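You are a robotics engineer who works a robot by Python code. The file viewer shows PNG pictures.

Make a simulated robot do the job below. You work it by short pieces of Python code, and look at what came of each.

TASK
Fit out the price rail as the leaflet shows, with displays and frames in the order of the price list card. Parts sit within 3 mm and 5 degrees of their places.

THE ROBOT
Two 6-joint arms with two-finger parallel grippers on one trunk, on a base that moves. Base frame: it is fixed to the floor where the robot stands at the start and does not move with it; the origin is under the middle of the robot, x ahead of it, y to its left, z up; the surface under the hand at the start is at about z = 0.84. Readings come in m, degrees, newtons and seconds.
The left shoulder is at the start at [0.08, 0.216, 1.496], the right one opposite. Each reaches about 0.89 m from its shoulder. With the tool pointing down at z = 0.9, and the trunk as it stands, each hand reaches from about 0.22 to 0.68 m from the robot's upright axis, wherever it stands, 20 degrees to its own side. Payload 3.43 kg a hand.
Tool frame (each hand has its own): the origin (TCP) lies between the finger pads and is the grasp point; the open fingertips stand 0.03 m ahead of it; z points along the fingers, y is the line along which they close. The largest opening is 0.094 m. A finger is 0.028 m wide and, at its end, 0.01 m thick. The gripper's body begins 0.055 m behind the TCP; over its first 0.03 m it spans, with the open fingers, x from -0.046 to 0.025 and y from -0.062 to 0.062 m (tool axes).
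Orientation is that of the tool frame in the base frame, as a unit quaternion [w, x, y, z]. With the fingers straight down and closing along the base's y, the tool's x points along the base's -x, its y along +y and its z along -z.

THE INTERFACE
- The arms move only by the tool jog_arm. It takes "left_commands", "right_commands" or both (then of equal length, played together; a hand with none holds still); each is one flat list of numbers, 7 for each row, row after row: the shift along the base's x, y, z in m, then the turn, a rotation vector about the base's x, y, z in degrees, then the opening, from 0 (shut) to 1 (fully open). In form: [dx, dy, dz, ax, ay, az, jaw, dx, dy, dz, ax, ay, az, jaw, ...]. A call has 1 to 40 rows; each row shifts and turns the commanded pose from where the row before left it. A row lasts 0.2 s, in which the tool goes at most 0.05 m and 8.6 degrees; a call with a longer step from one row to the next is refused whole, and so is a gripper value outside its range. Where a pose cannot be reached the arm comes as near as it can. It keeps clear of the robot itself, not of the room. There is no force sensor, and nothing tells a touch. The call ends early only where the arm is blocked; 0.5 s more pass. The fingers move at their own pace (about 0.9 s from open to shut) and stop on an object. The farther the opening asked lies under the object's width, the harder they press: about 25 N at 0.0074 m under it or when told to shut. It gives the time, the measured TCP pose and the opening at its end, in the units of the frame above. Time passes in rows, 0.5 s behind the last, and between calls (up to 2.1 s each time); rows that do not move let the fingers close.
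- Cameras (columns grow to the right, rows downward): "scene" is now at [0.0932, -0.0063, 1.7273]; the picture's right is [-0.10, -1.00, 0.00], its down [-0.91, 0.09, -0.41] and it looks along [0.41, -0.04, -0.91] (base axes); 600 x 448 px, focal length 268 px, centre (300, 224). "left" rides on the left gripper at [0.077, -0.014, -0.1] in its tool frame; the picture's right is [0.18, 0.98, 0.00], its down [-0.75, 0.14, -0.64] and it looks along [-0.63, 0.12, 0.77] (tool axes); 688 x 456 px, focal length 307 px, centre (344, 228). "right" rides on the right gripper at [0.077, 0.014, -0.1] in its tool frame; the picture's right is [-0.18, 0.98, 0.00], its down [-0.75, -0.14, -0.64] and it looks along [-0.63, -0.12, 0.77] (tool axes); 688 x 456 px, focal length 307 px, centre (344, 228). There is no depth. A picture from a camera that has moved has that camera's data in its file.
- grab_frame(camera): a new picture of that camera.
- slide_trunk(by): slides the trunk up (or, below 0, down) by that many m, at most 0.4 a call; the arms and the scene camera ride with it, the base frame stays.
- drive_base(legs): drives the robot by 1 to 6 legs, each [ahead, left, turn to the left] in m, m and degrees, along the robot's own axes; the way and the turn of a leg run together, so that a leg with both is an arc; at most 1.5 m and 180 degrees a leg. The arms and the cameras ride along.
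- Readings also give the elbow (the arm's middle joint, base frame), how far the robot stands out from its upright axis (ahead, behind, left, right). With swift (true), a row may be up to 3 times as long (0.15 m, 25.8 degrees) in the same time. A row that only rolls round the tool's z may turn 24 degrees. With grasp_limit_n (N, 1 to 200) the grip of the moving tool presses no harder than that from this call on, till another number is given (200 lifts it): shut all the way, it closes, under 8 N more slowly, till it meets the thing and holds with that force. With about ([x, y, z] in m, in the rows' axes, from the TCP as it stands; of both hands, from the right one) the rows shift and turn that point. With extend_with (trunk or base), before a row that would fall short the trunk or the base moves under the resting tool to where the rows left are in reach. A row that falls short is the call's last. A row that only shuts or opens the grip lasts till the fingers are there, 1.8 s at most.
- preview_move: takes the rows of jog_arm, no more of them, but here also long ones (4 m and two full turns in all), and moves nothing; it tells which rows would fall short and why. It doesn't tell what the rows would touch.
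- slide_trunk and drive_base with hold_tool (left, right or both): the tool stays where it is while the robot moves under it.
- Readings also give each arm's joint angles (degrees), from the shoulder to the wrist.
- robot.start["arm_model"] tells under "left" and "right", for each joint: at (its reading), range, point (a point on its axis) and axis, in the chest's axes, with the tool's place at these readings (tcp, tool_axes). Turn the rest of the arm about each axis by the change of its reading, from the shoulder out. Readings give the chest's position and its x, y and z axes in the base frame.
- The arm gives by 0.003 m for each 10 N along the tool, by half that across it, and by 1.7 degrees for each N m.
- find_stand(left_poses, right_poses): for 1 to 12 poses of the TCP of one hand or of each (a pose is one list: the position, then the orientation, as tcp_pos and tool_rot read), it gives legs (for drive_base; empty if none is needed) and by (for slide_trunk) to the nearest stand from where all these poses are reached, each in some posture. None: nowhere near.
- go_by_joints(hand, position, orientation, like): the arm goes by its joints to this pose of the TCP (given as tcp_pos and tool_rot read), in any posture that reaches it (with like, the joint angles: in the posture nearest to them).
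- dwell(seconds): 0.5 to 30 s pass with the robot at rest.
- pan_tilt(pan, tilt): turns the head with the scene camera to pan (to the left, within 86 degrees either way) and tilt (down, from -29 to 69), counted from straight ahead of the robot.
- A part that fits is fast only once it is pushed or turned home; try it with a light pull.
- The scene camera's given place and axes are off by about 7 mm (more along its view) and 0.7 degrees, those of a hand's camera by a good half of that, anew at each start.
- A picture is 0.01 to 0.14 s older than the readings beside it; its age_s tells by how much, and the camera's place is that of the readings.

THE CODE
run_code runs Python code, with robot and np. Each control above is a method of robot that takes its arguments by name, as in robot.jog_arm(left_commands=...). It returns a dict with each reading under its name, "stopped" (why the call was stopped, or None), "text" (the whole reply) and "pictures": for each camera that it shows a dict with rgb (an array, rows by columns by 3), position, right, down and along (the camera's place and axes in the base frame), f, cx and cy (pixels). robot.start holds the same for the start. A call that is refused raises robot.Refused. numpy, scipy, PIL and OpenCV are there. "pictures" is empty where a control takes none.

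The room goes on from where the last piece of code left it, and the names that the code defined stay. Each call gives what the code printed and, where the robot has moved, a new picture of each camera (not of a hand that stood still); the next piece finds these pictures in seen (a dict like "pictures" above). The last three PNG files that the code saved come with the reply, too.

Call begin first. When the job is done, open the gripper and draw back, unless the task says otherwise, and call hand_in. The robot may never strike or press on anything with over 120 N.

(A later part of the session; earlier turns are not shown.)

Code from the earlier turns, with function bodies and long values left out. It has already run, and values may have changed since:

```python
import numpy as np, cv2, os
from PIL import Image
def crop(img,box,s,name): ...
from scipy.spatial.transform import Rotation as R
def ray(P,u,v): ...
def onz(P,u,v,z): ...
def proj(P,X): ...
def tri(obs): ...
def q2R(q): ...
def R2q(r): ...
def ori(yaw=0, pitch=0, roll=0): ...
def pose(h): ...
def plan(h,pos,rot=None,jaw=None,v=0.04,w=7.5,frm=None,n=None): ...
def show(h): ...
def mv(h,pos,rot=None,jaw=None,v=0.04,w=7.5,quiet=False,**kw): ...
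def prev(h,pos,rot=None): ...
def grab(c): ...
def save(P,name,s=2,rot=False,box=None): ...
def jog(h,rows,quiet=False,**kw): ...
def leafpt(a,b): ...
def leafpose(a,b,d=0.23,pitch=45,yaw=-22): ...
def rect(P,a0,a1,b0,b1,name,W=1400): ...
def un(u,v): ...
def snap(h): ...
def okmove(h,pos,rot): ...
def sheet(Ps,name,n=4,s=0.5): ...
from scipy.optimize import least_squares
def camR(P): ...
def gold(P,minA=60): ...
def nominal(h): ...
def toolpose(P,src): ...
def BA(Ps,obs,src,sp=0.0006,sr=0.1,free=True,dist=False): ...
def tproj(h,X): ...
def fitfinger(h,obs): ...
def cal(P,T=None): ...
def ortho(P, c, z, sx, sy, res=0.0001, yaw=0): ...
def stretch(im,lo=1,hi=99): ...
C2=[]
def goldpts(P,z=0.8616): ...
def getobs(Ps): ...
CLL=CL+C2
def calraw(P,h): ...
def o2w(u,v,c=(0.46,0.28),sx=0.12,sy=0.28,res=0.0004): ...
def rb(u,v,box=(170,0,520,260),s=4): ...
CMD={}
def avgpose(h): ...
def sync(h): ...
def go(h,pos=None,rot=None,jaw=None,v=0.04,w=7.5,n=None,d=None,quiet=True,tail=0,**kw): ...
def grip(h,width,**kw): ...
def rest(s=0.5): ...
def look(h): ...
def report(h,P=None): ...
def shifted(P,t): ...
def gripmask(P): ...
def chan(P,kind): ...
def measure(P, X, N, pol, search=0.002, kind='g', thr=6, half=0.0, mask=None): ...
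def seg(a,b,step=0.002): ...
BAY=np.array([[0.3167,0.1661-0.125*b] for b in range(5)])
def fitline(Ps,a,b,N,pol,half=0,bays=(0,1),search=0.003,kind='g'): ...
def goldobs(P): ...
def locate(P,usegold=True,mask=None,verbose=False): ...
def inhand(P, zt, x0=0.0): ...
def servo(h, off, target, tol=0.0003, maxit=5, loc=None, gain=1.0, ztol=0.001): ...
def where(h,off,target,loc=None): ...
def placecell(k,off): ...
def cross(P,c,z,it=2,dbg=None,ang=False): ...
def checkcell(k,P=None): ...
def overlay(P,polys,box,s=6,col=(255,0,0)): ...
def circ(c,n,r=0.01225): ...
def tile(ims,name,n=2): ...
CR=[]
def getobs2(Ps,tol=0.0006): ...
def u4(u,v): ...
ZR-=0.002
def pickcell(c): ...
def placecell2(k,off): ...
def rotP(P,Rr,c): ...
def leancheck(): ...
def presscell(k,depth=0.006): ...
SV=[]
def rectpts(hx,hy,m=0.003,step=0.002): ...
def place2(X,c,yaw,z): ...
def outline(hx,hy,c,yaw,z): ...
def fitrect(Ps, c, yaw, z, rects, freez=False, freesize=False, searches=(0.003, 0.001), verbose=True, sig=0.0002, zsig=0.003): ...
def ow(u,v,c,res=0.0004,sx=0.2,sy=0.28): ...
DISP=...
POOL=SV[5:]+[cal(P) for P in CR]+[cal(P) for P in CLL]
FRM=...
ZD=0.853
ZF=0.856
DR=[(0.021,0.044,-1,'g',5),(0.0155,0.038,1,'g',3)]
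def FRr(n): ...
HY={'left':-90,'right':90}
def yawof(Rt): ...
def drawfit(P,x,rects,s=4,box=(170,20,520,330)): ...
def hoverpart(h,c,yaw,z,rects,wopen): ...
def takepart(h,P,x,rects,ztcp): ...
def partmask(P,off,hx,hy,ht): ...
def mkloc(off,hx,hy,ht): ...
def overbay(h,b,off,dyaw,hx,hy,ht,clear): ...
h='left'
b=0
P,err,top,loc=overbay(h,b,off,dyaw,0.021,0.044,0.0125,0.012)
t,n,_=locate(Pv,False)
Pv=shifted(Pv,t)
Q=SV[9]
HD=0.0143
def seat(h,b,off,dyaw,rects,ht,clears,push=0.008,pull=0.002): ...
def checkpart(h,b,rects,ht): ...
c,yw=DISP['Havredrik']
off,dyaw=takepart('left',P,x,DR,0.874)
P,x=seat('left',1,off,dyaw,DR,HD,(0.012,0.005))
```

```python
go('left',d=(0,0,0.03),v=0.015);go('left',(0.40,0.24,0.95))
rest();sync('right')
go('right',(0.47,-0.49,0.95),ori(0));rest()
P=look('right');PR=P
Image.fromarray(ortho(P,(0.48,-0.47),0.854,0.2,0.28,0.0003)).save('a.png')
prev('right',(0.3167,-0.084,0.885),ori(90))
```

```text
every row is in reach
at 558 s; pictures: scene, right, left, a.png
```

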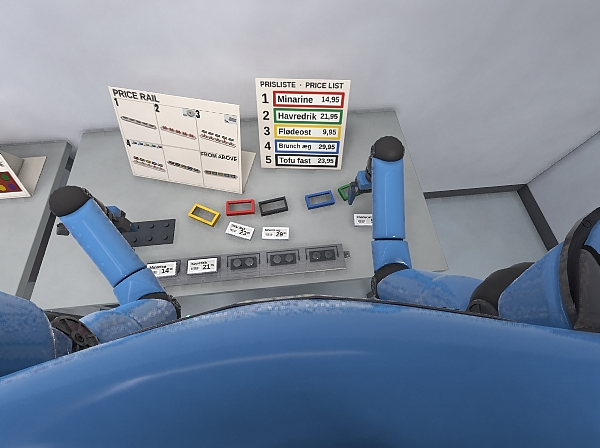

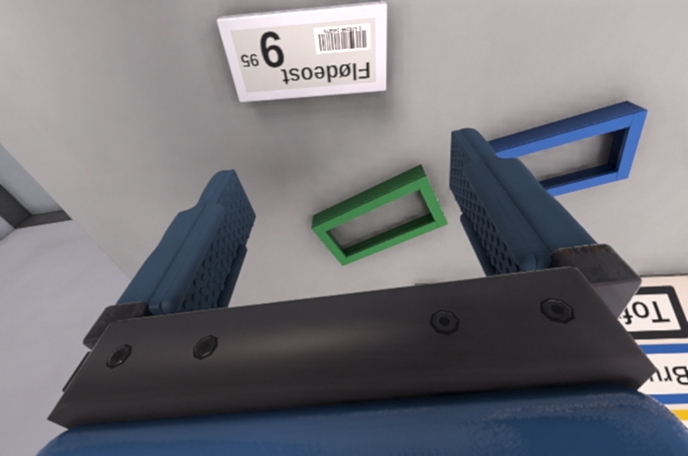

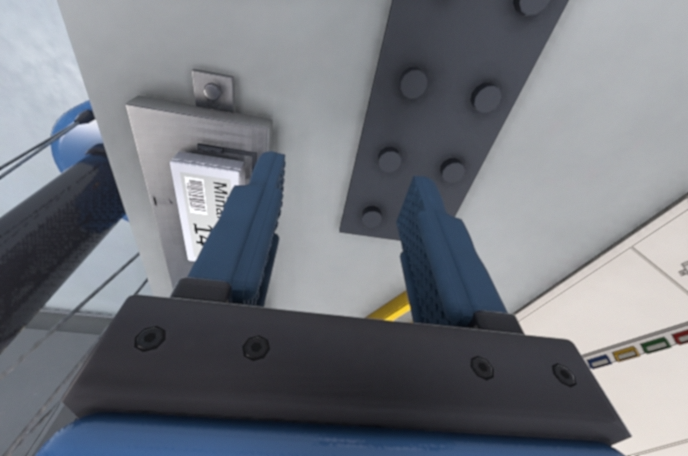

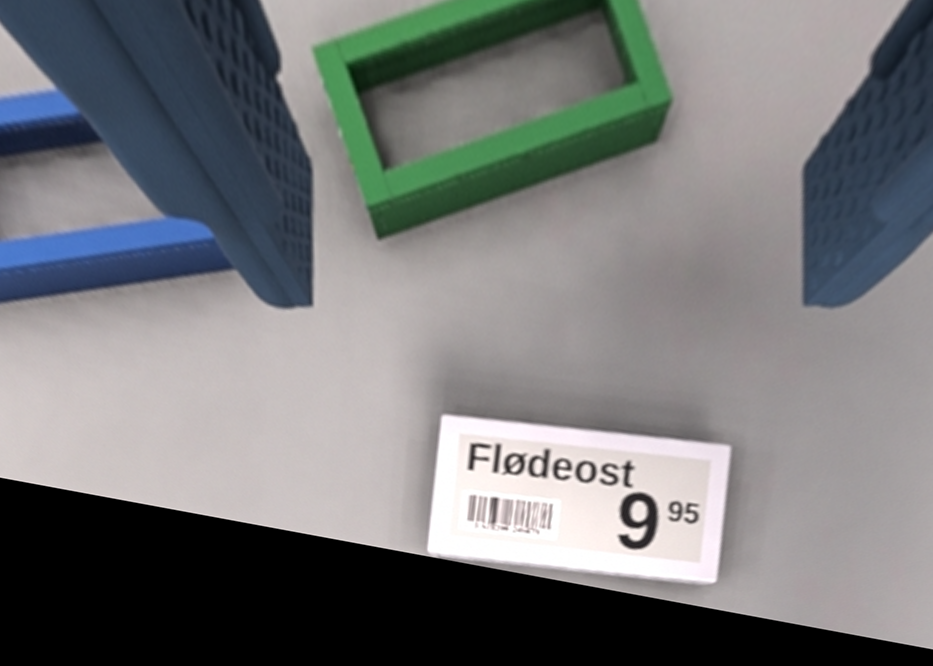

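```python
x=fitrect([PR],ow(580,499,(0.48,-0.47),0.0003),-5.8,ZD,DR);DISP['Flodeost']=[x[:2],x[2]]
x=fitrect([PR],ow(493,73,(0.48,-0.47),0.0003)-[0.002,0],19.5,ZF,FRr('green'));FRM['green']=[x[:2],x[2]]
c,yw=DISP['Flodeost']
P,x=hoverpart('right',c,yw,ZD,DR,0.056)
off,dyaw=takepart('right',P,x,DR,0.874);print(off,dyaw)
```

```text
fit [ 0.4305 -0.5041] yaw -6.19 z 0.853 size  [[41, 29, 36, 36], [33, 35, 25, 23]] med 0.2
  fit [ 0.5561 -0.4776] yaw 19.39 z 0.856 size  [[46, 45, 45, 45], [36, 37, 28, 28]] med 0.19
  fit [ 0.431  -0.5047] yaw -6.22 z 0.853 size  [[41, 41, 36, 26], [36, 36, 25, 25]] med 0.13
  rel [0.59 1.05] dyaw 0.38
  w 0.0414 zt 22.4 read-cmd [-0.16 -0.37  0.03]
  fit [0.0002 0.0003] yaw -0.05 z -0.0223 size  [[18, 11, 36, 36], [20, 36, 26, 26]] med 0.11
  fit [0.0003 0.0004] yaw -0.02 z -0.0224 size  [[18, 11, 36, 35], [20, 35, 26, 26]] med 0.13
  fit [0.0002 0.0005] yaw -0.01 z -0.0226 size  [[18, 8, 36, 36], [18, 33, 26, 26]] med 0.17
  fit [0.0002 0.0005] yaw -0.02 z -0.0225 size  [[36, 19, 72, 71], [40, 68, 51, 52]] med 0.16
  w 0.0414
[-0.0005 -0.0002  0.0225] -0.016338258477312684
at 567 s; pictures: scene, right, a.png
```

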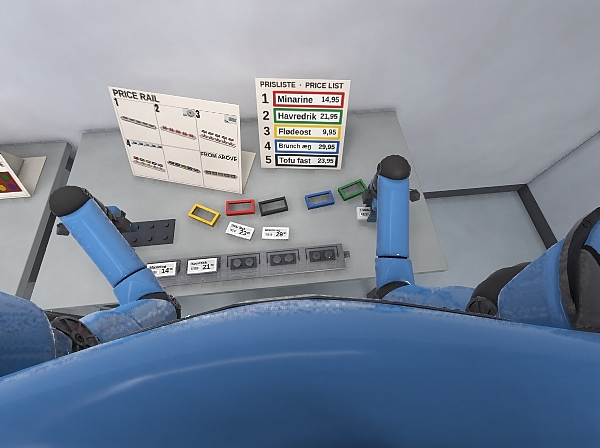

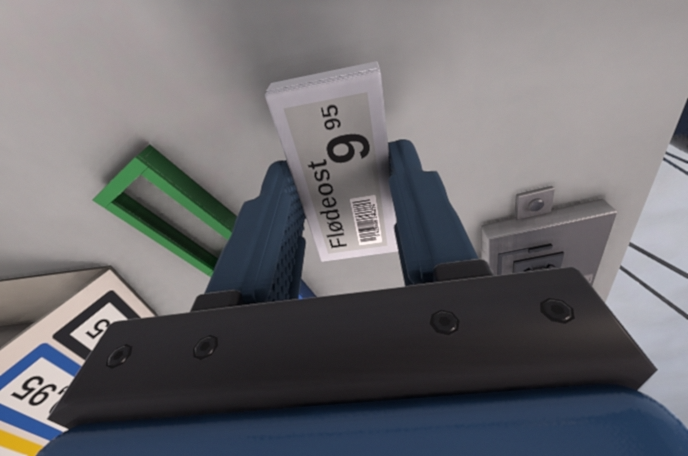

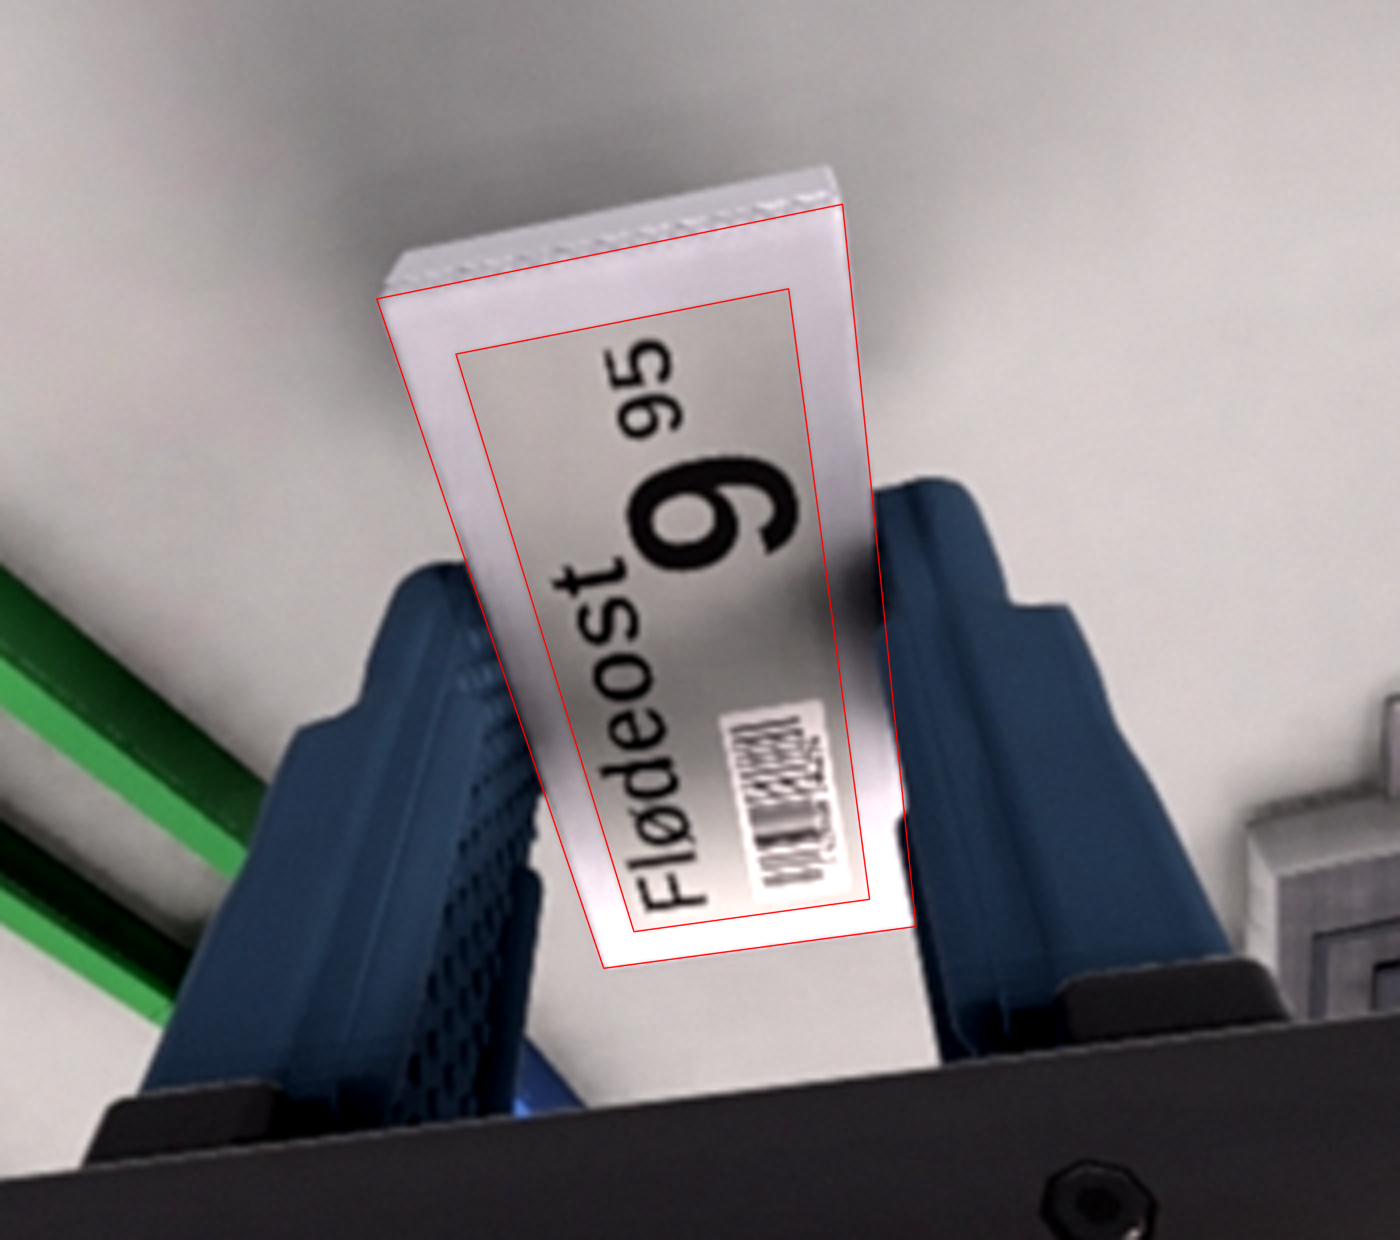

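```python
go('right',d=(0,0,0.01))
P,x=seat('right',2,off,dyaw,DR,HD,(0.012,0.005))
```

```text
err [0.84 2.17 0.23] (3, 18, 0) rot [-0.23 -0.07 -0.32]
  err [0.45 0.77 0.48] (4, 12, 0) rot [-0.16 -0.17 -0.35]
  err [ 0.09 -0.36 -0.23] (5, 9, 0) rot [-0.19 -0.06 -0.36]
  err [ 0.34 -0.29 -0.51] (2, 18, 0) rot [-0.13 -0.17 -0.33]
  at [ 0.08  0.29 -0.43] tcp-cmd [-0.8  -1.24  0.88] (1, 9, 0) rot [ 0.16  0.2  -0.33] w 0.0414
  at [ 0.08  0.3  -0.4 ] tcp-cmd [-0.8  -1.22  6.91] (1, 9, 0) rot [ 0.14  0.18 -0.34] w 0.0414
  at [ 0.1   0.29 -0.41] tcp-cmd [-0.78 -1.22 -2.7 ] (1, 9, 0) rot [ 0.14  0.19 -0.34] w 0.0414
  pull: rise -0.01 tension mm 2.01
  at [ 0.07  0.3  -0.44] tcp-cmd [-0.83 -1.22  7.27] (1, 9, 0) rot [ 0.14  0.15 -0.34] w 0.0414
  fit [ 0.3167 -0.0837] yaw -0.41 z 0.8691 size  [[41, 41, 36, 36], [34, 36, 26, 26]] med 0.08
  bay 3 off [-0.04  0.22] yaw -0.41 height 13.99 (32, 18, 0)
at 582 s; pictures: scene, right
```

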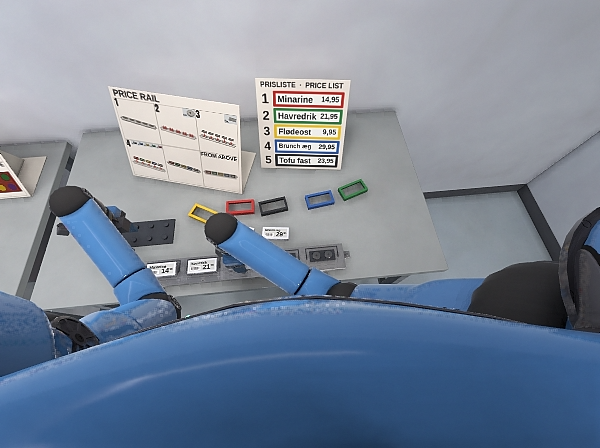

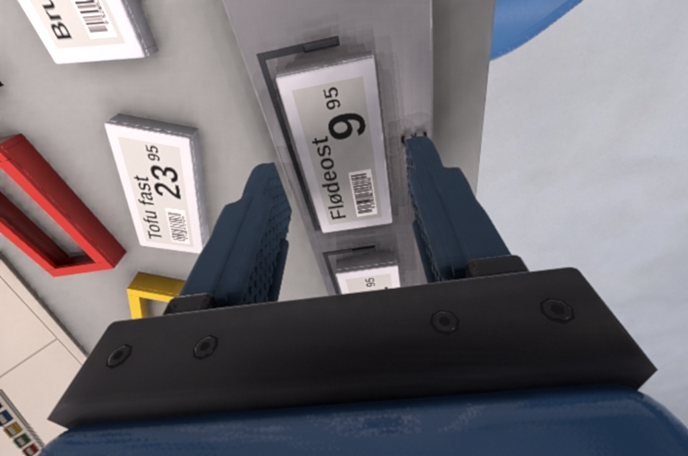

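```python
def fixyaw(h):
    P=look(h);e=(P['T'][1]*CMD[h][1].inv()).as_rotvec(degrees=True)
    CMD[h]=(CMD[h][0],R.from_euler('z',e[2],degrees=True)*CMD[h][1])
go('right',d=(0,0,0.03),v=0.015);go('right',(0.38,-0.60,0.96));fixyaw('right')
for n_,b in (('Brunch',3),('Tofu',4)):
    print(n_)
    c,yw=DISP[n_]
    P,x=hoverpart('left',c,yw,ZD,DR,0.056)
    off,dyaw=takepart('left',P,x,DR,0.874);print(off,dyaw)
    fixyaw('left');go('left',d=(0,0,0.008))
    P,x=seat('left',b,off,dyaw,DR,HD,(0.012,0.005))
```

```text
Brunch
  fit [ 0.4105 -0.1893] yaw -7.09 z 0.853 size  [[42, 42, 37, 37], [36, 36, 26, 20]] med 0.08
  rel [1.17 0.84] dyaw 0.21
  fit [ 0.4106 -0.1903] yaw -6.98 z 0.853 size  [[41, 41, 36, 36], [36, 36, 26, 19]] med 0.09
  rel [-0.01 -0.02] dyaw 0.23
  w 0.0415 zt 20.27 read-cmd [-1.15 -0.82 -0.18]
  fit [-0.0004  0.0004] yaw -0.22 z -0.0199 size  [[18, 11, 36, 36], [20, 31, 26, 15]] med 0.09
  fit [-0.0003  0.0004] yaw -0.22 z -0.0199 size  [[13, 11, 36, 36], [20, 31, 26, 14]] med 0.11
  fit [-0.0004  0.0006] yaw -0.21 z -0.0193 size  [[13, 11, 36, 10], [20, 28, 26, 21]] med 0.09
  fit [-0.0003  0.0004] yaw -0.19 z -0.0198 size  [[26, 22, 72, 47], [40, 59, 52, 35]] med 0.1
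  w 0.0415
[ 0.0004 -0.0003  0.0198] -0.19429778125142066
  err [ 0.67  1.03 -0.24] (10, 9, 0) rot [ 0.16 -0.23 -0.2 ]
  err [0.66 1.06 0.21] (10, 9, 0) rot [ 0.2  -0.28 -0.2 ]
  err [ 0.89 -0.09 -0.86] (10, 9, 0) rot [ 0.13 -0.26 -0.18]
  err [-0.46  0.18  0.24] (10, 9, 0) rot [ 0.1  -0.22 -0.15]
  err [-0.19  0.4  -0.84] (7, 18, 0) rot [ 0.07 -0.22 -0.15]
  at [ 0.03 -0.   -0.06] tcp-cmd [-1.05 -1.54  2.08] (4, 18, 0) rot [ 0.24 -0.15 -0.18] w 0.0415
  at [-0.03 -0.01 -0.02] tcp-cmd [-1.15 -1.55  8.11] (4, 18, 0) rot [ 0.25 -0.26 -0.14] w 0.0415
  at [ 0.03 -0.01 -0.04] tcp-cmd [-1.06 -1.54 -1.88] (4, 18, 0) rot [ 0.24 -0.16 -0.18] w 0.0415
  pull: rise -0.02 tension mm 2.02
  at [-0.02 -0.02 -0.04] tcp-cmd [-1.14 -1.56  8.11] (4, 18, 0) rot [ 0.24 -0.27 -0.14] w 0.0415
  fit [ 0.3169 -0.209 ] yaw -0.18 z 0.869 size  [[41, 41, 37, 37], [36, 36, 26, 20]] med 0.08
  bay 4 off [ 0.22 -0.13] yaw -0.18 height 13.88 (37, 18, 0)
Tofu
  fit [ 0.4321 -0.0722] yaw -22.6 z 0.853 size  [[41, 41, 36, 36], [35, 35, 26, 21]] med 0.1
  rel [0.21 1.  ] dyaw 0.19
  w 0.0415 zt 20.87 read-cmd [-1.23 -0.62 -0.69]
  fit [-0.0003  0.0003] yaw -0.03 z -0.0216 size  [[18, 11, 36, 36], [20, 30, 26, 20]] med 0.13
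  fit [-0.0004  0.0005] yaw -0.02 z -0.021 size  [[16, 11, 36, 11], [20, 31, 26, 22]] med 0.12
  fit [-0.0004  0.0005] yaw 0.03 z -0.021 size  [[14, 11, 36, 9], [20, 30, 26, 22]] med 0.12
  fit [-0.0004  0.0005] yaw 0.01 z -0.0209 size  [[30, 22, 72, 20], [40, 61, 52, 44]] med 0.11
  w 0.0415
[ 0.0005 -0.0004  0.0209] 0.0087247622979987
  err [ 1.37  1.07 -0.46] (2, 9, 0) rot [-0.01 -0.1   0.02]
  err [ 0.54  0.5  -1.18] (2, 9, 0) rot [-0.09 -0.12 -0.01]
  err [0.29 0.85 0.54] (2, 9, 0) rot [-0.08 -0.09  0.01]
  err [-0.15  0.18  0.3 ] (2, 9, 0) rot [-0.07 -0.08  0.02]
  err [-0.33 -0.01 -1.13] (1, 9, 0) rot [-0.08 -0.05  0.02]
  at [ 0.1  -0.1  -0.28] tcp-cmd [-1.   -1.58  2.21] (1, 9, 0) rot [-0.15  0.03 -0.02] w 0.0415
  at [ 0.16 -0.12 -0.37] tcp-cmd [-0.94 -1.6   8.11] (1, 9, 0) rot [-0.15  0.03 -0.02] w 0.0415
  at [ 0.09 -0.11 -0.29] tcp-cmd [-0.99 -1.6  -1.43] (1, 9, 0) rot [-0.1   0.08 -0.02] w 0.0415
  pull: rise 0.08 tension mm 1.92
  at [ 0.14 -0.13 -0.38] tcp-cmd [-0.95 -1.62  8.48] (1, 9, 0) rot [-0.1   0.07 -0.02] w 0.0415
  fit [ 0.3174 -0.3336] yaw 0.03 z 0.8718 size  [[41, 41, 37, 37], [36, 36, 25, 20]] med 0.08
  bay 5 off [0.67 0.32] yaw 0.03 height 16.68 (17, 14, 0)
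at 631 s; pictures: scene, right, left, a.png
```

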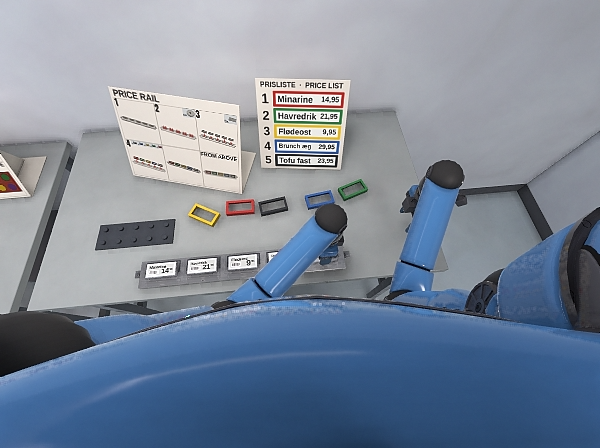

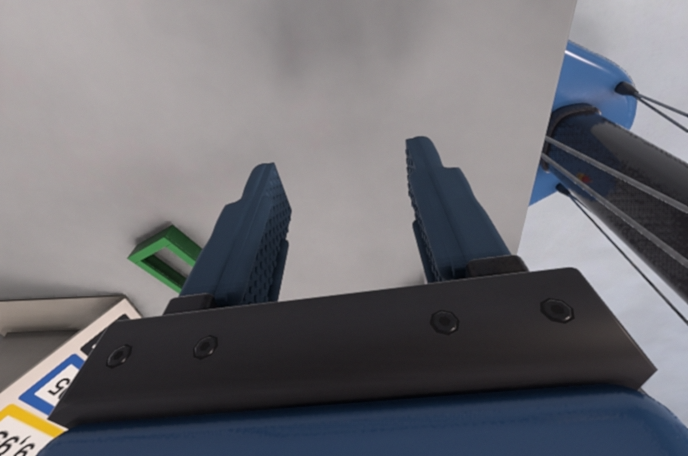

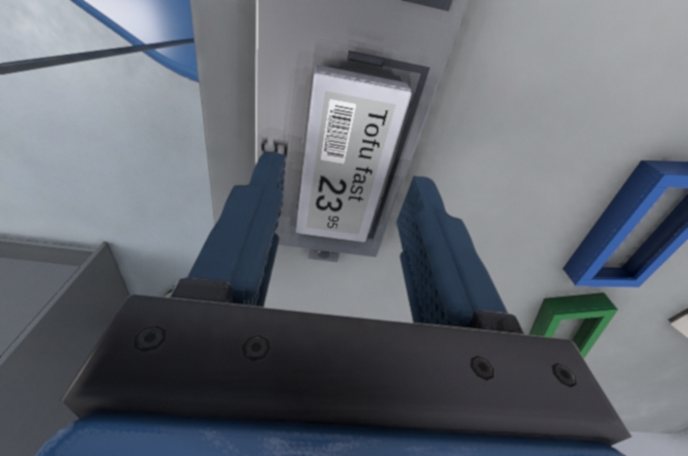

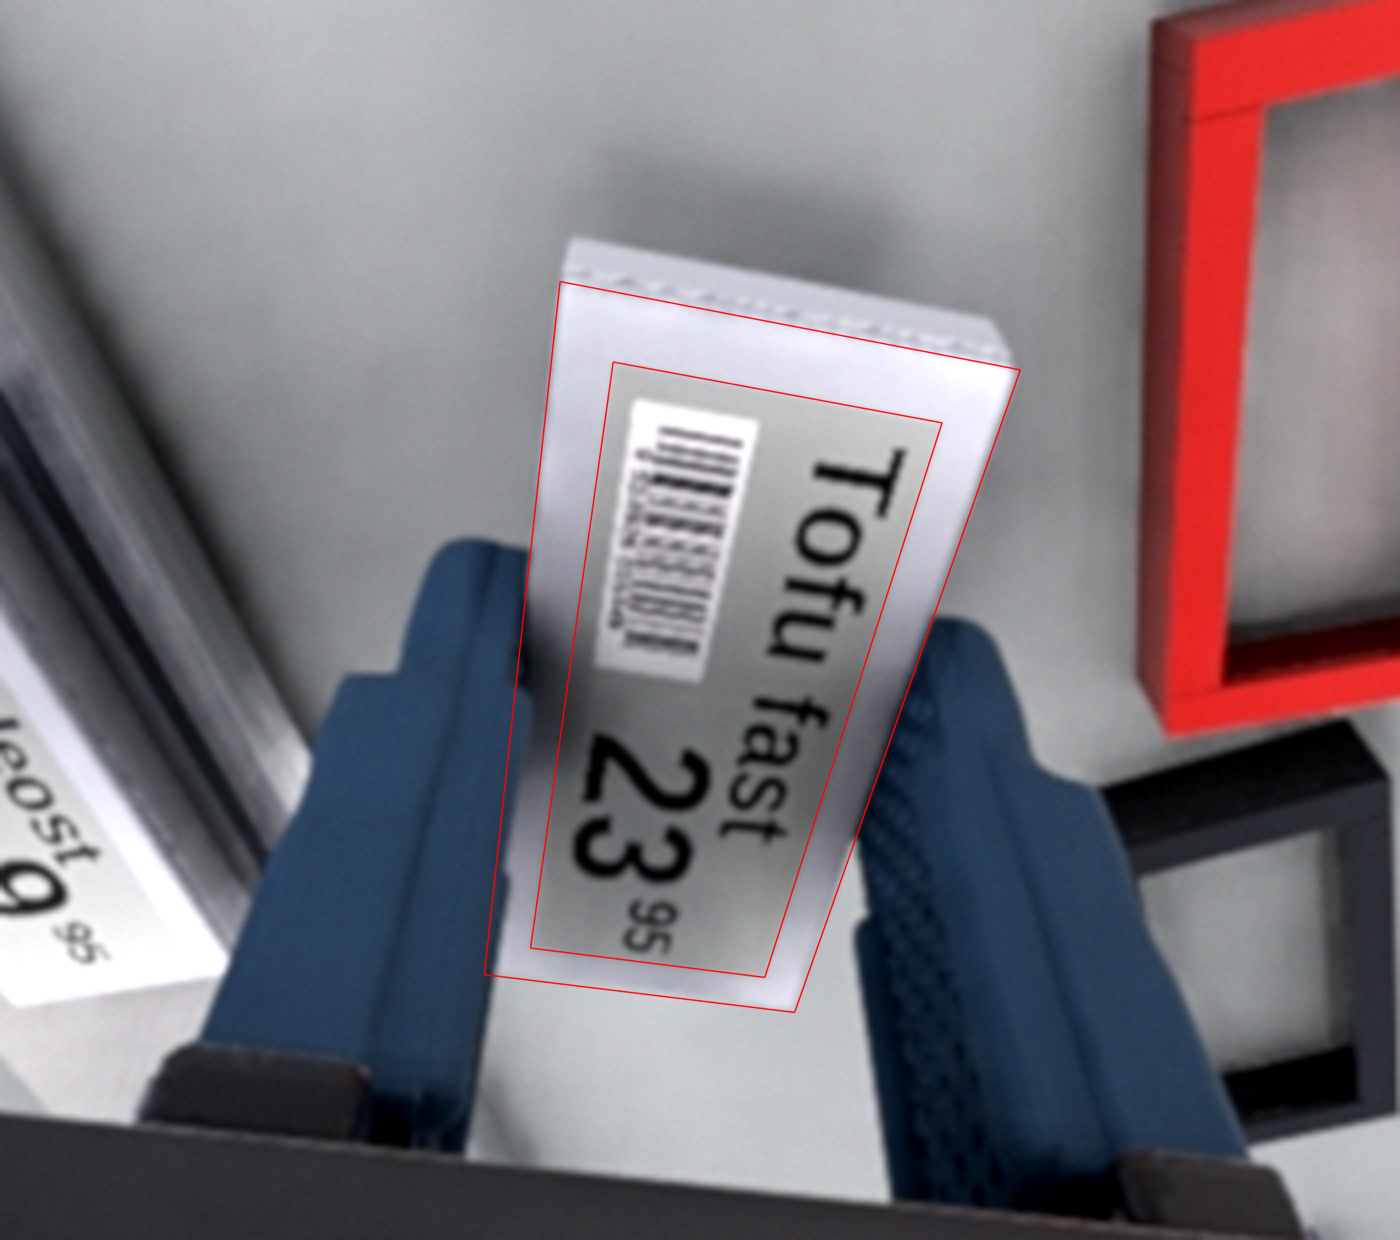

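```python
Ls=[]
for Q in CLL+CR:
    Q=cal(Q);t,n,e=locate(Q)
    if t is not None and n[2]>=2: Ls.append(shifted(Q,t))
for a,b_,N in [((0.011,0.05205,ZR),(0.027,0.05205,ZR),(0,1,0)),((0.011,-0.05205,ZR),(0.027,-0.05205,ZR),(0,-1,0)),((0.0291,-0.04,ZR),(0.0291,0.04,ZR),(1,0,0))]:
    A,y=fitline(Ls,a,b_,N,1,bays=range(5),search=0.0015);print(np.median(y)*1000,np.std(y)*1000)
for xx,sg in ((-0.008,-1),(0.0291,1)):
    vals=[]
    for Q in Ls:
        for bi in range(5):
            for s in (1,-1):
                X=seg((xx,s*0.0499,ZR),(xx,s*0.0512,ZR),0.0004)+[*BAY[bi],0]
                if np.linalg.norm(X[0]-Q['position'])>0.2 or Q['position'][0]>0.309: continue
                off_,ok,st=measure(Q,X,np.tile([sg,0.,0],(len(X),1)),1,0.002)
                if ok.sum()>=3: vals.append(np.median(off_[ok]))
    print(xx,len(vals),np.median(vals)*1000,np.std(vals)*1000)
```

```text
offset, dz (mm) [0.1778 0.1034] n 58 rms 0.2171108355825735
0.17393644480325324 0.2349391958798656
offset, dz (mm) [0.087  0.2678] n 56 rms 0.18440272230942692
0.1507589551387313 0.23105937288032388
offset, dz (mm) [-0.0649  0.3648] n 76 rms 0.11543396189993001
0.046224717152650294 0.1379181063179924
-0.008 45 -0.07456085293379607 0.11115154757218558
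0.0291 22 0.07630317102447823 0.09520908166787045
at 631 s; pictures: none, as the robot has not moved
```

```python
EX=[];EN=[];EB=[]
for bi,b_ in enumerate(BAY):
    for s in (1,-1):
        for a,c_,N,st in (((0.011,s*0.0522,ZR),(0.027,s*0.0522,ZR),(0,s,0),0.0012),((-0.00792,s*0.0499,ZR),(-0.00792,s*0.0512,ZR),(-1,0,0),0.0003),((0.02917,s*0.0495,ZR),(0.02917,s*0.0512,ZR),(1,0,0),0.0004),((0.02915,s*0.002,ZR),(0.02915,s*0.047,ZR),(1,0,0),0.003)):
            X=seg(a,c_,st)+[*b_,0];EX.append(X);EN.append(np.tile(N,(len(X),1)))
EX=np.vstack(EX);EN=np.vstack(EN).astype(float)
BOX={b:(0.021,0.044,HD) for b in range(5)}
def hidden(o,X):
    hid=np.zeros(len(X),bool)
    for b,(hx,hy,ht) in BOX.items():
        lo=np.array([BAY[b][0]-hx,BAY[b][1]-hy,ZR+0.0003]);hi=np.array([BAY[b][0]+hx,BAY[b][1]+hy,ZR+ht])
        d=o-X;t0=(lo-X)/d;t1=(hi-X)/d
        hid|=np.minimum(t0,t1).max(1)<np.maximum(t0,t1).min(1)
    return hid
def locate2(P,mask=None):
    t=np.zeros(3)
    for search in (0.002,0.0009):
        Q=shifted(P,t);o=Q['position']
        near=(np.linalg.norm(EX-o,axis=1)<0.25)&~hidden(o,EX-EN*0.0018)&~hidden(o,EX+EN*0.0018)
        X=EX[near];N=EN[near]
        off,ok,st=measure(Q,X,N,1,search,thr=7,mask=mask)
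        X=X[ok];N=N[ok];D=X+N*off[ok,None]-o;D=D/-D[:,2:]
        def f(tt):
            o=P['position']+tt;hit=o+D*(o[2]-ZR)
            return np.concatenate([((hit-X)*N).sum(1)/0.0004,tt/np.array([0.001,0.001,0.00035])])
        s=least_squares(f,t,x_scale=0.001,loss='soft_l1');t=s.x
    return t,(int((N[:,0]!=0).sum()),int((N[:,1]!=0).sum())),(np.median(np.abs(s.fun[:len(X)]))*0.4 if len(X) else 0)
def checkpart(h,b,rects,ht):
    P=look(h);t,n,m=locate2(P);P=shifted(P,t)
    x=fitrect([P],BAY[b],0,ZR+ht,rects,True,zsig=0.002,verbose=False);print('  bay',b+1,'off',np.round((x[:2]-BAY[b])*1000,2),'yaw',round(x[2],2),'height',round((x[3]-ZR)*1000,2),n,np.round(t*1000,2),round(m,2))
    return P,x
def mkloc(off,hx,hy,ht): return lambda P: locate2(P,partmask(P,off,hx-0.001,hy-0.001,ht))
checkpart('left',4,DR,HD)
go('left',d=(0,0,0.02),jaw=1)
go('left',(0.345,BAY[4][1],0.93),ori(0));ims=[]
for b in (4,3,2,1,0):
    go('left',(0.345,BAY[b][1]+0.01,0.93));P,x=checkpart('left',b,DR,HD);ims.append(stretch(ortho(P,BAY[b],ZR+HD,0.08,0.125,0.0002)))
tile(ims[::-1],'a.png',2)
```

```text
bay 5 off [ 0.08 -0.12] yaw 0.03 height 13.83 (52, 22) [ 0.55 -0.59 -0.49] 0.06
  bay 5 off [0.07 0.02] yaw 0.02 height 14.19 (34, 42) [-0.36 -0.31 -0.  ] 0.06
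  bay 4 off [0.1  0.03] yaw -0.1 height 14.07 (48, 56) [ 0.09  0.68 -0.62] 0.07
  bay 3 off [0.12 0.03] yaw -0.27 height 14.04 (48, 56) [-0.41 -0.02 -0.31] 0.07
  bay 2 off [ 0.17 -0.02] yaw 0.14 height 13.97 (48, 56) [ 0.54 -0.98 -0.5 ] 0.07
  bay 1 off [0.12 0.02] yaw 0.01 height 14.15 (34, 42) [ 0.8  -0.32 -0.34] 0.05
at 641 s; pictures: scene, left, a.png
```

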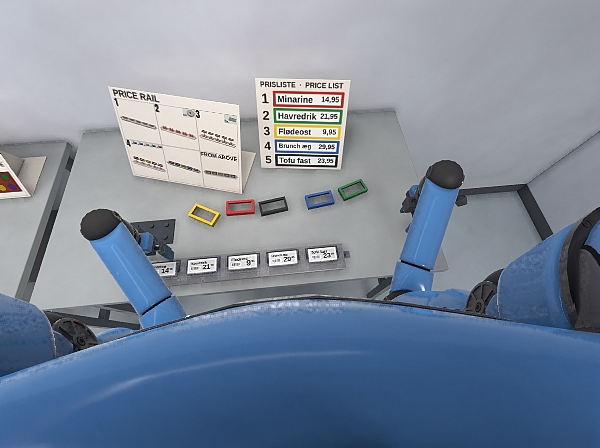

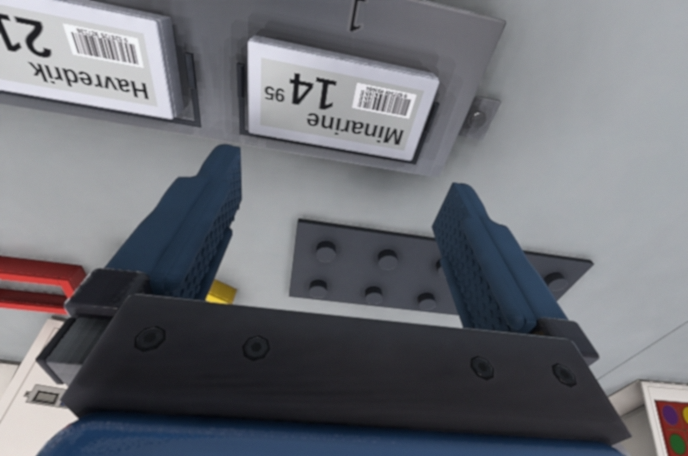

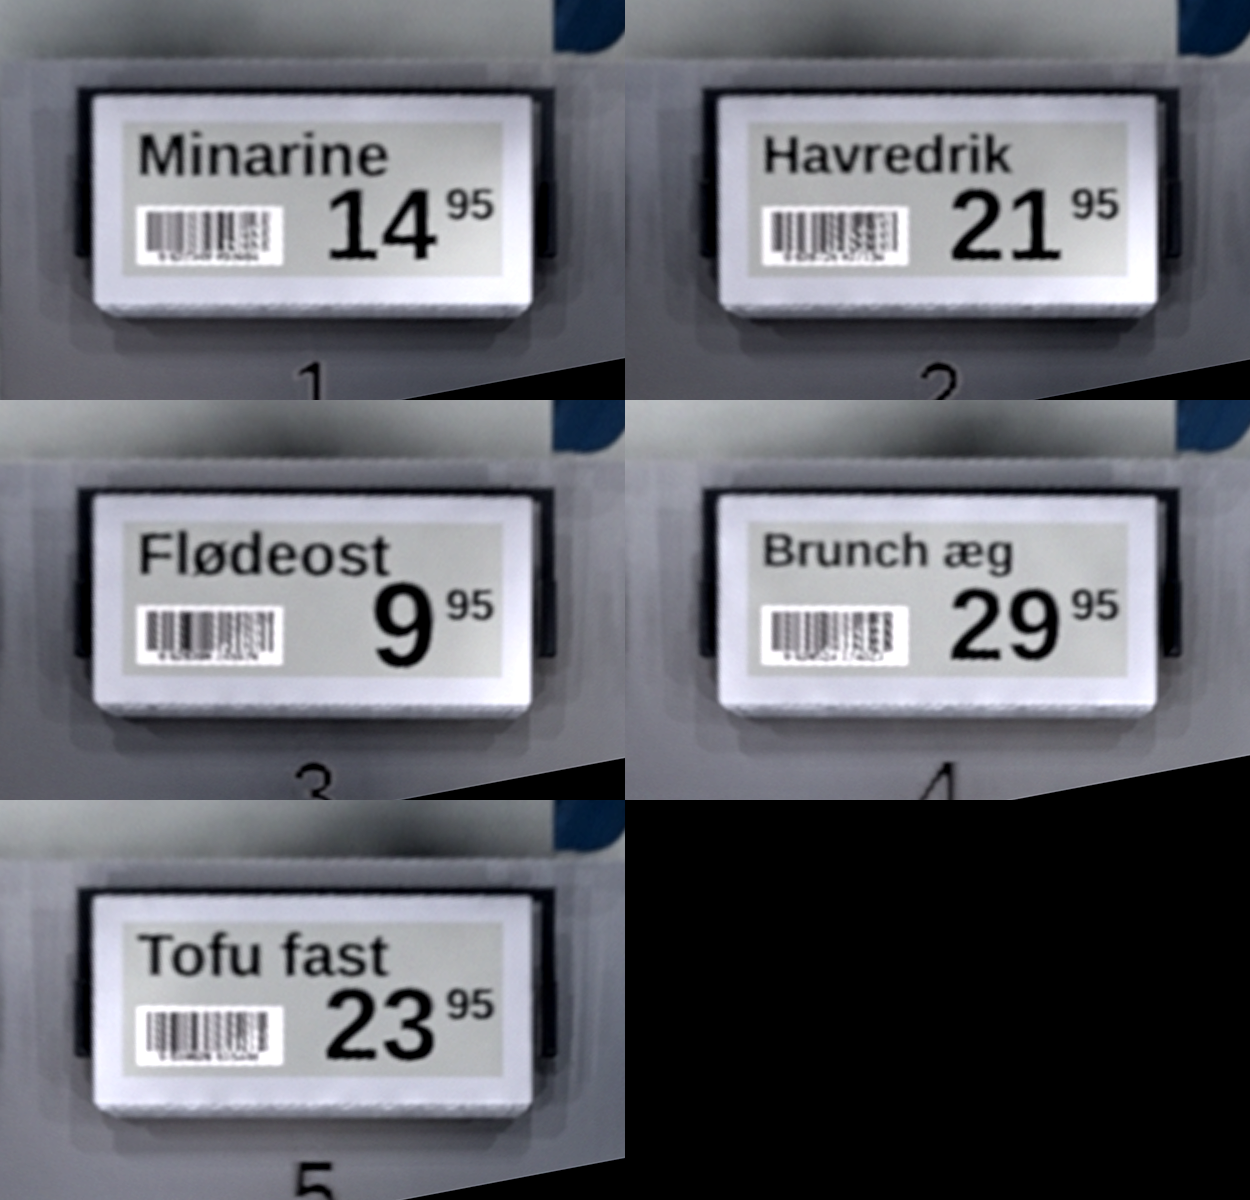

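```python
print(tri([(SV[7],309,262),(SV[10],307,262),(SV[6],438,276)]))
def fitrect(Ps,c,yaw,z,rects,freez=False,freesize=False,searches=(0.003,0.001),verbose=True,sig=0.0002,zsig=0.003):
    x=np.array([c[0],c[1],yaw,z]+[a for r in rects for a in r[:2]],float); x0=x.copy()
    for search in searches:
        D=[]
        for P in Ps:
            for ri,(hx,hy,pol,kind,thr) in enumerate(rects):
                X2,N2=rectpts(x[4+2*ri],x[5+2*ri]);X=place2(X2,x[:2],x[2],x[3]);N=place2(N2,(0,0),x[2],0)
                off,ok,st=measure(P,X,N,pol,search,kind,thr)
                if kind!='g': ok&=((P['position']-X)*N).sum(1)*(-pol)<0.001   # outline edges only
                if ok.sum()==0: continue
                d=X[ok]+N[ok]*off[ok,None]-P['position'];D.append((P['position'],d/-d[:,2:],N2[ok],ri))
        def f(x):
            cs,sn=np.cos(np.radians(x[2])),np.sin(np.radians(x[2]));r=[]
            for o,d,N2,ri in D:
                q=(o+d*(o[2]-x[3]))[:,:2]-x[:2];q=np.c_[cs*q[:,0]+sn*q[:,1],-sn*q[:,0]+cs*q[:,1]]
                r.append(((q*N2).sum(1)-np.abs(N2)@x[4+2*ri:6+2*ri])/sig)
            return np.concatenate(r+[(x[:2]-x0[:2])/0.01,[(x[2]-x0[2])/5,(x[3]-x0[3])/(zsig if freez else 1e-7)],(x[4:]-x0[4:])/(0.003 if freesize else 1e-7)])
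        s=least_squares(f,x,x_scale='jac',loss='soft_l1');x=s.x
    cnt=[[int(sum((N2@n>0.5).sum() for o,d,N2,ri in D if ri==k)) for n in ((1,0),(-1,0),(0,1),(0,-1))] for k in range(len(rects))]
    if verbose: print('  fit',np.round(x[:2],4),'yaw',round(x[2],2),'z',round(x[3],4),'size',np.round(x[4:]*1000,2) if freesize else '',cnt,'med',round(np.median(np.abs(s.fun[:-len(x)]))*sig*1000,2))
    return x
def FRr(n): return [(0.0251,0.0481,-1,n,4),(0.0168,0.0399,1,n,4)]
for n_,(c,yw) in FRM.items():
    Ps=[P for P in POOL+[PR] if np.linalg.norm(P['position']-[*c,0.853])<0.3]
    if n_!='green': x=fitrect(Ps,c,yw,ZF,FRr(n_),True,True)
go('left',(0.42,0.05,0.94),ori(-45))
c,yw=FRM['red']
P,x=hoverpart('left',c,yw,ZF,FRr('red'),0.062)
Image.fromarray(drawfit(P,x,FRr('red'),3,(170,20,640,330))).save('b.png')
x2=fitrect([P],x[:2],x[2],ZF,FRr('red'),False,True)
```

```text
(array([ 0.5795, -0.0782,  0.8436]), [array([-0.7, -0.3]), array([0.6, 0. ]), array([0.1, 0.3])])
  fit [ 0.522  -0.0733] yaw -0.56 z 0.8563 size [25.15 48.07 16.88 40.08] [[113, 0, 103, 172], [0, 89, 0, 39]] med 0.29
  fit [ 0.5155 -0.1885] yaw 8.82 z 0.8559 size [25.24 47.99 16.96 39.75] [[91, 0, 132, 162], [0, 101, 0, 8]] med 0.24
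  fit [0.5037 0.05  ] yaw -29.83 z 0.856 size [25.04 47.98 16.74 40.05] [[163, 0, 173, 45], [0, 158, 28, 76]] med 0.23
  fit [ 0.5246 -0.353 ] yaw 8.18 z 0.8571 size [24.87 47.95 16.62 39.51] [[105, 0, 101, 61], [0, 126, 65, 0]] med 0.27
  fit [ 0.5205 -0.0747] yaw -0.3 z 0.856 size  [[46, 46, 0, 43], [0, 37, 28, 0]] med 0.18
  rel [-0.07  1.12] dyaw 0.01
  fit [ 0.5206 -0.0745] yaw -0.33 z 0.856 size [25.15 48.61 16.8  40.42] [[46, 46, 0, 45], [0, 0, 29, 0]] med 0.07
at 646 s; pictures: scene, left, b.png
```

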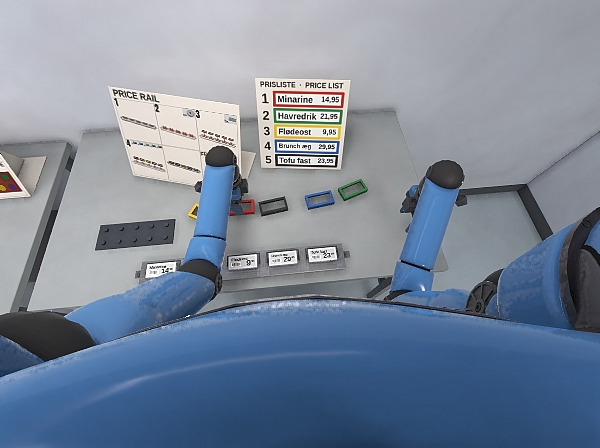

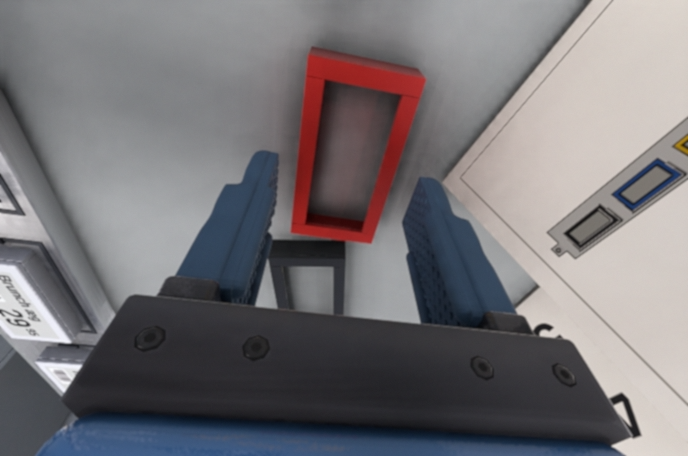

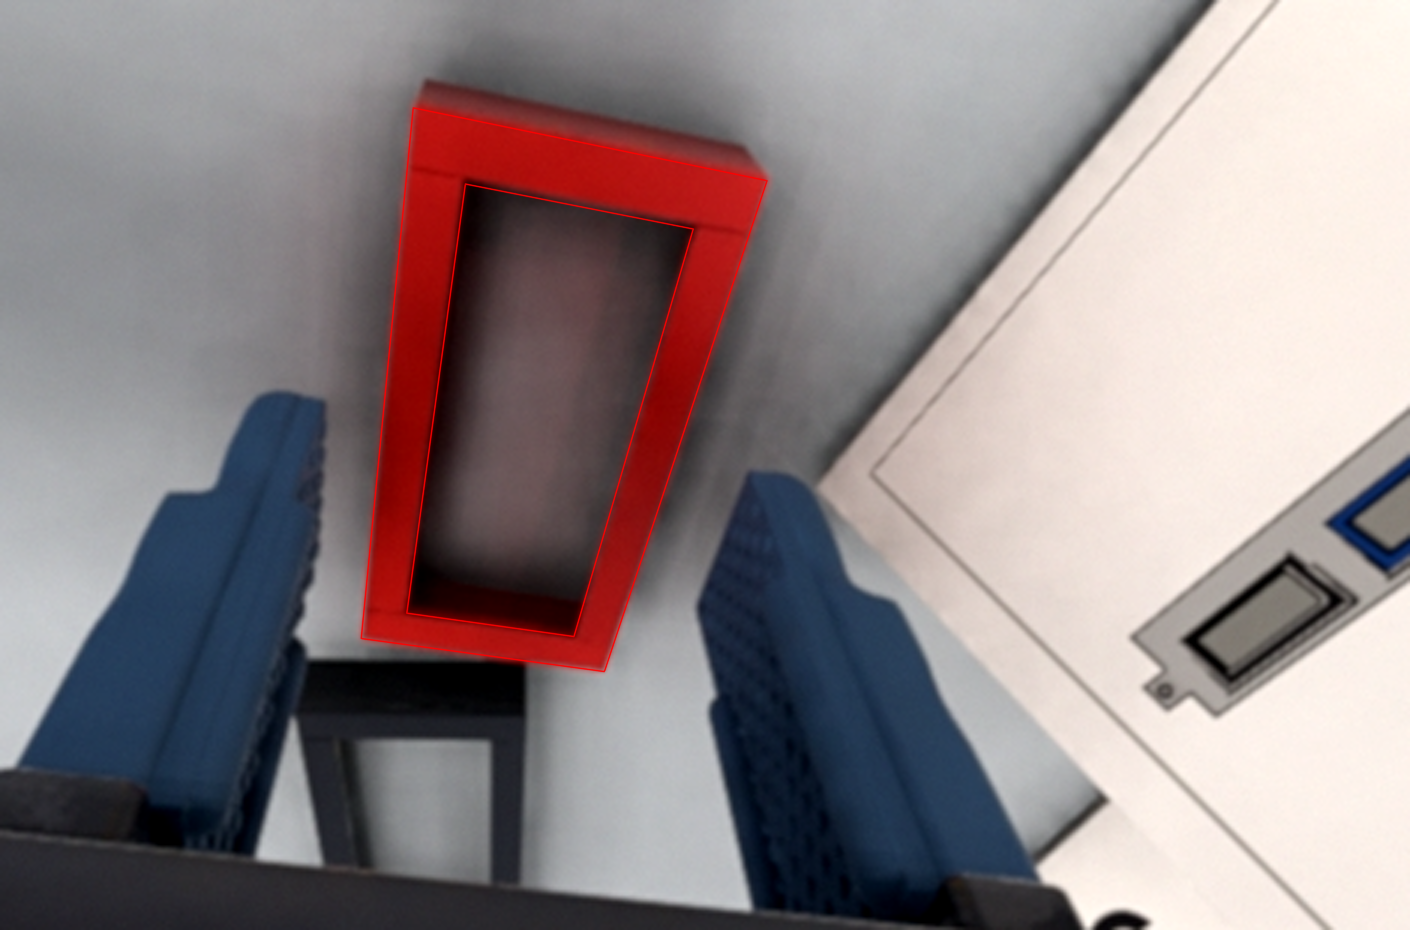

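```python
def drawfit(P,x,rects,s=4,box=(170,20,520,330)): return overlay(P,[outline(r[0],r[1],x[:2],x[2],x[3]) for r in rects],box,s,(0,255,255))
off,dyaw=takepart('left',P,x,FRr('red'),0.876);print(off,dyaw)
```

```text
w 0.0495 zt 18.96 read-cmd [-0.88 -2.43  0.78]
  fit [-0.0005  0.0014] yaw -0.16 z -0.0189 size  [[23, 13, 0, 45], [0, 37, 28, 0]] med 0.11
  fit [-0.0007  0.0016] yaw -0.21 z -0.0188 size  [[23, 13, 0, 45], [0, 37, 28, 0]] med 0.07
  fit [-0.0006  0.0015] yaw -0.33 z -0.0192 size  [[23, 13, 0, 45], [0, 0, 28, 0]] med 0.12
  fit [-0.0007  0.0016] yaw -0.19 z -0.019 size  [[46, 26, 0, 90], [0, 74, 56, 0]] med 0.14
  w 0.0495
[ 0.0016 -0.0007  0.019 ] -0.19137209088556492
at 651 s; pictures: scene, left, a.png
```

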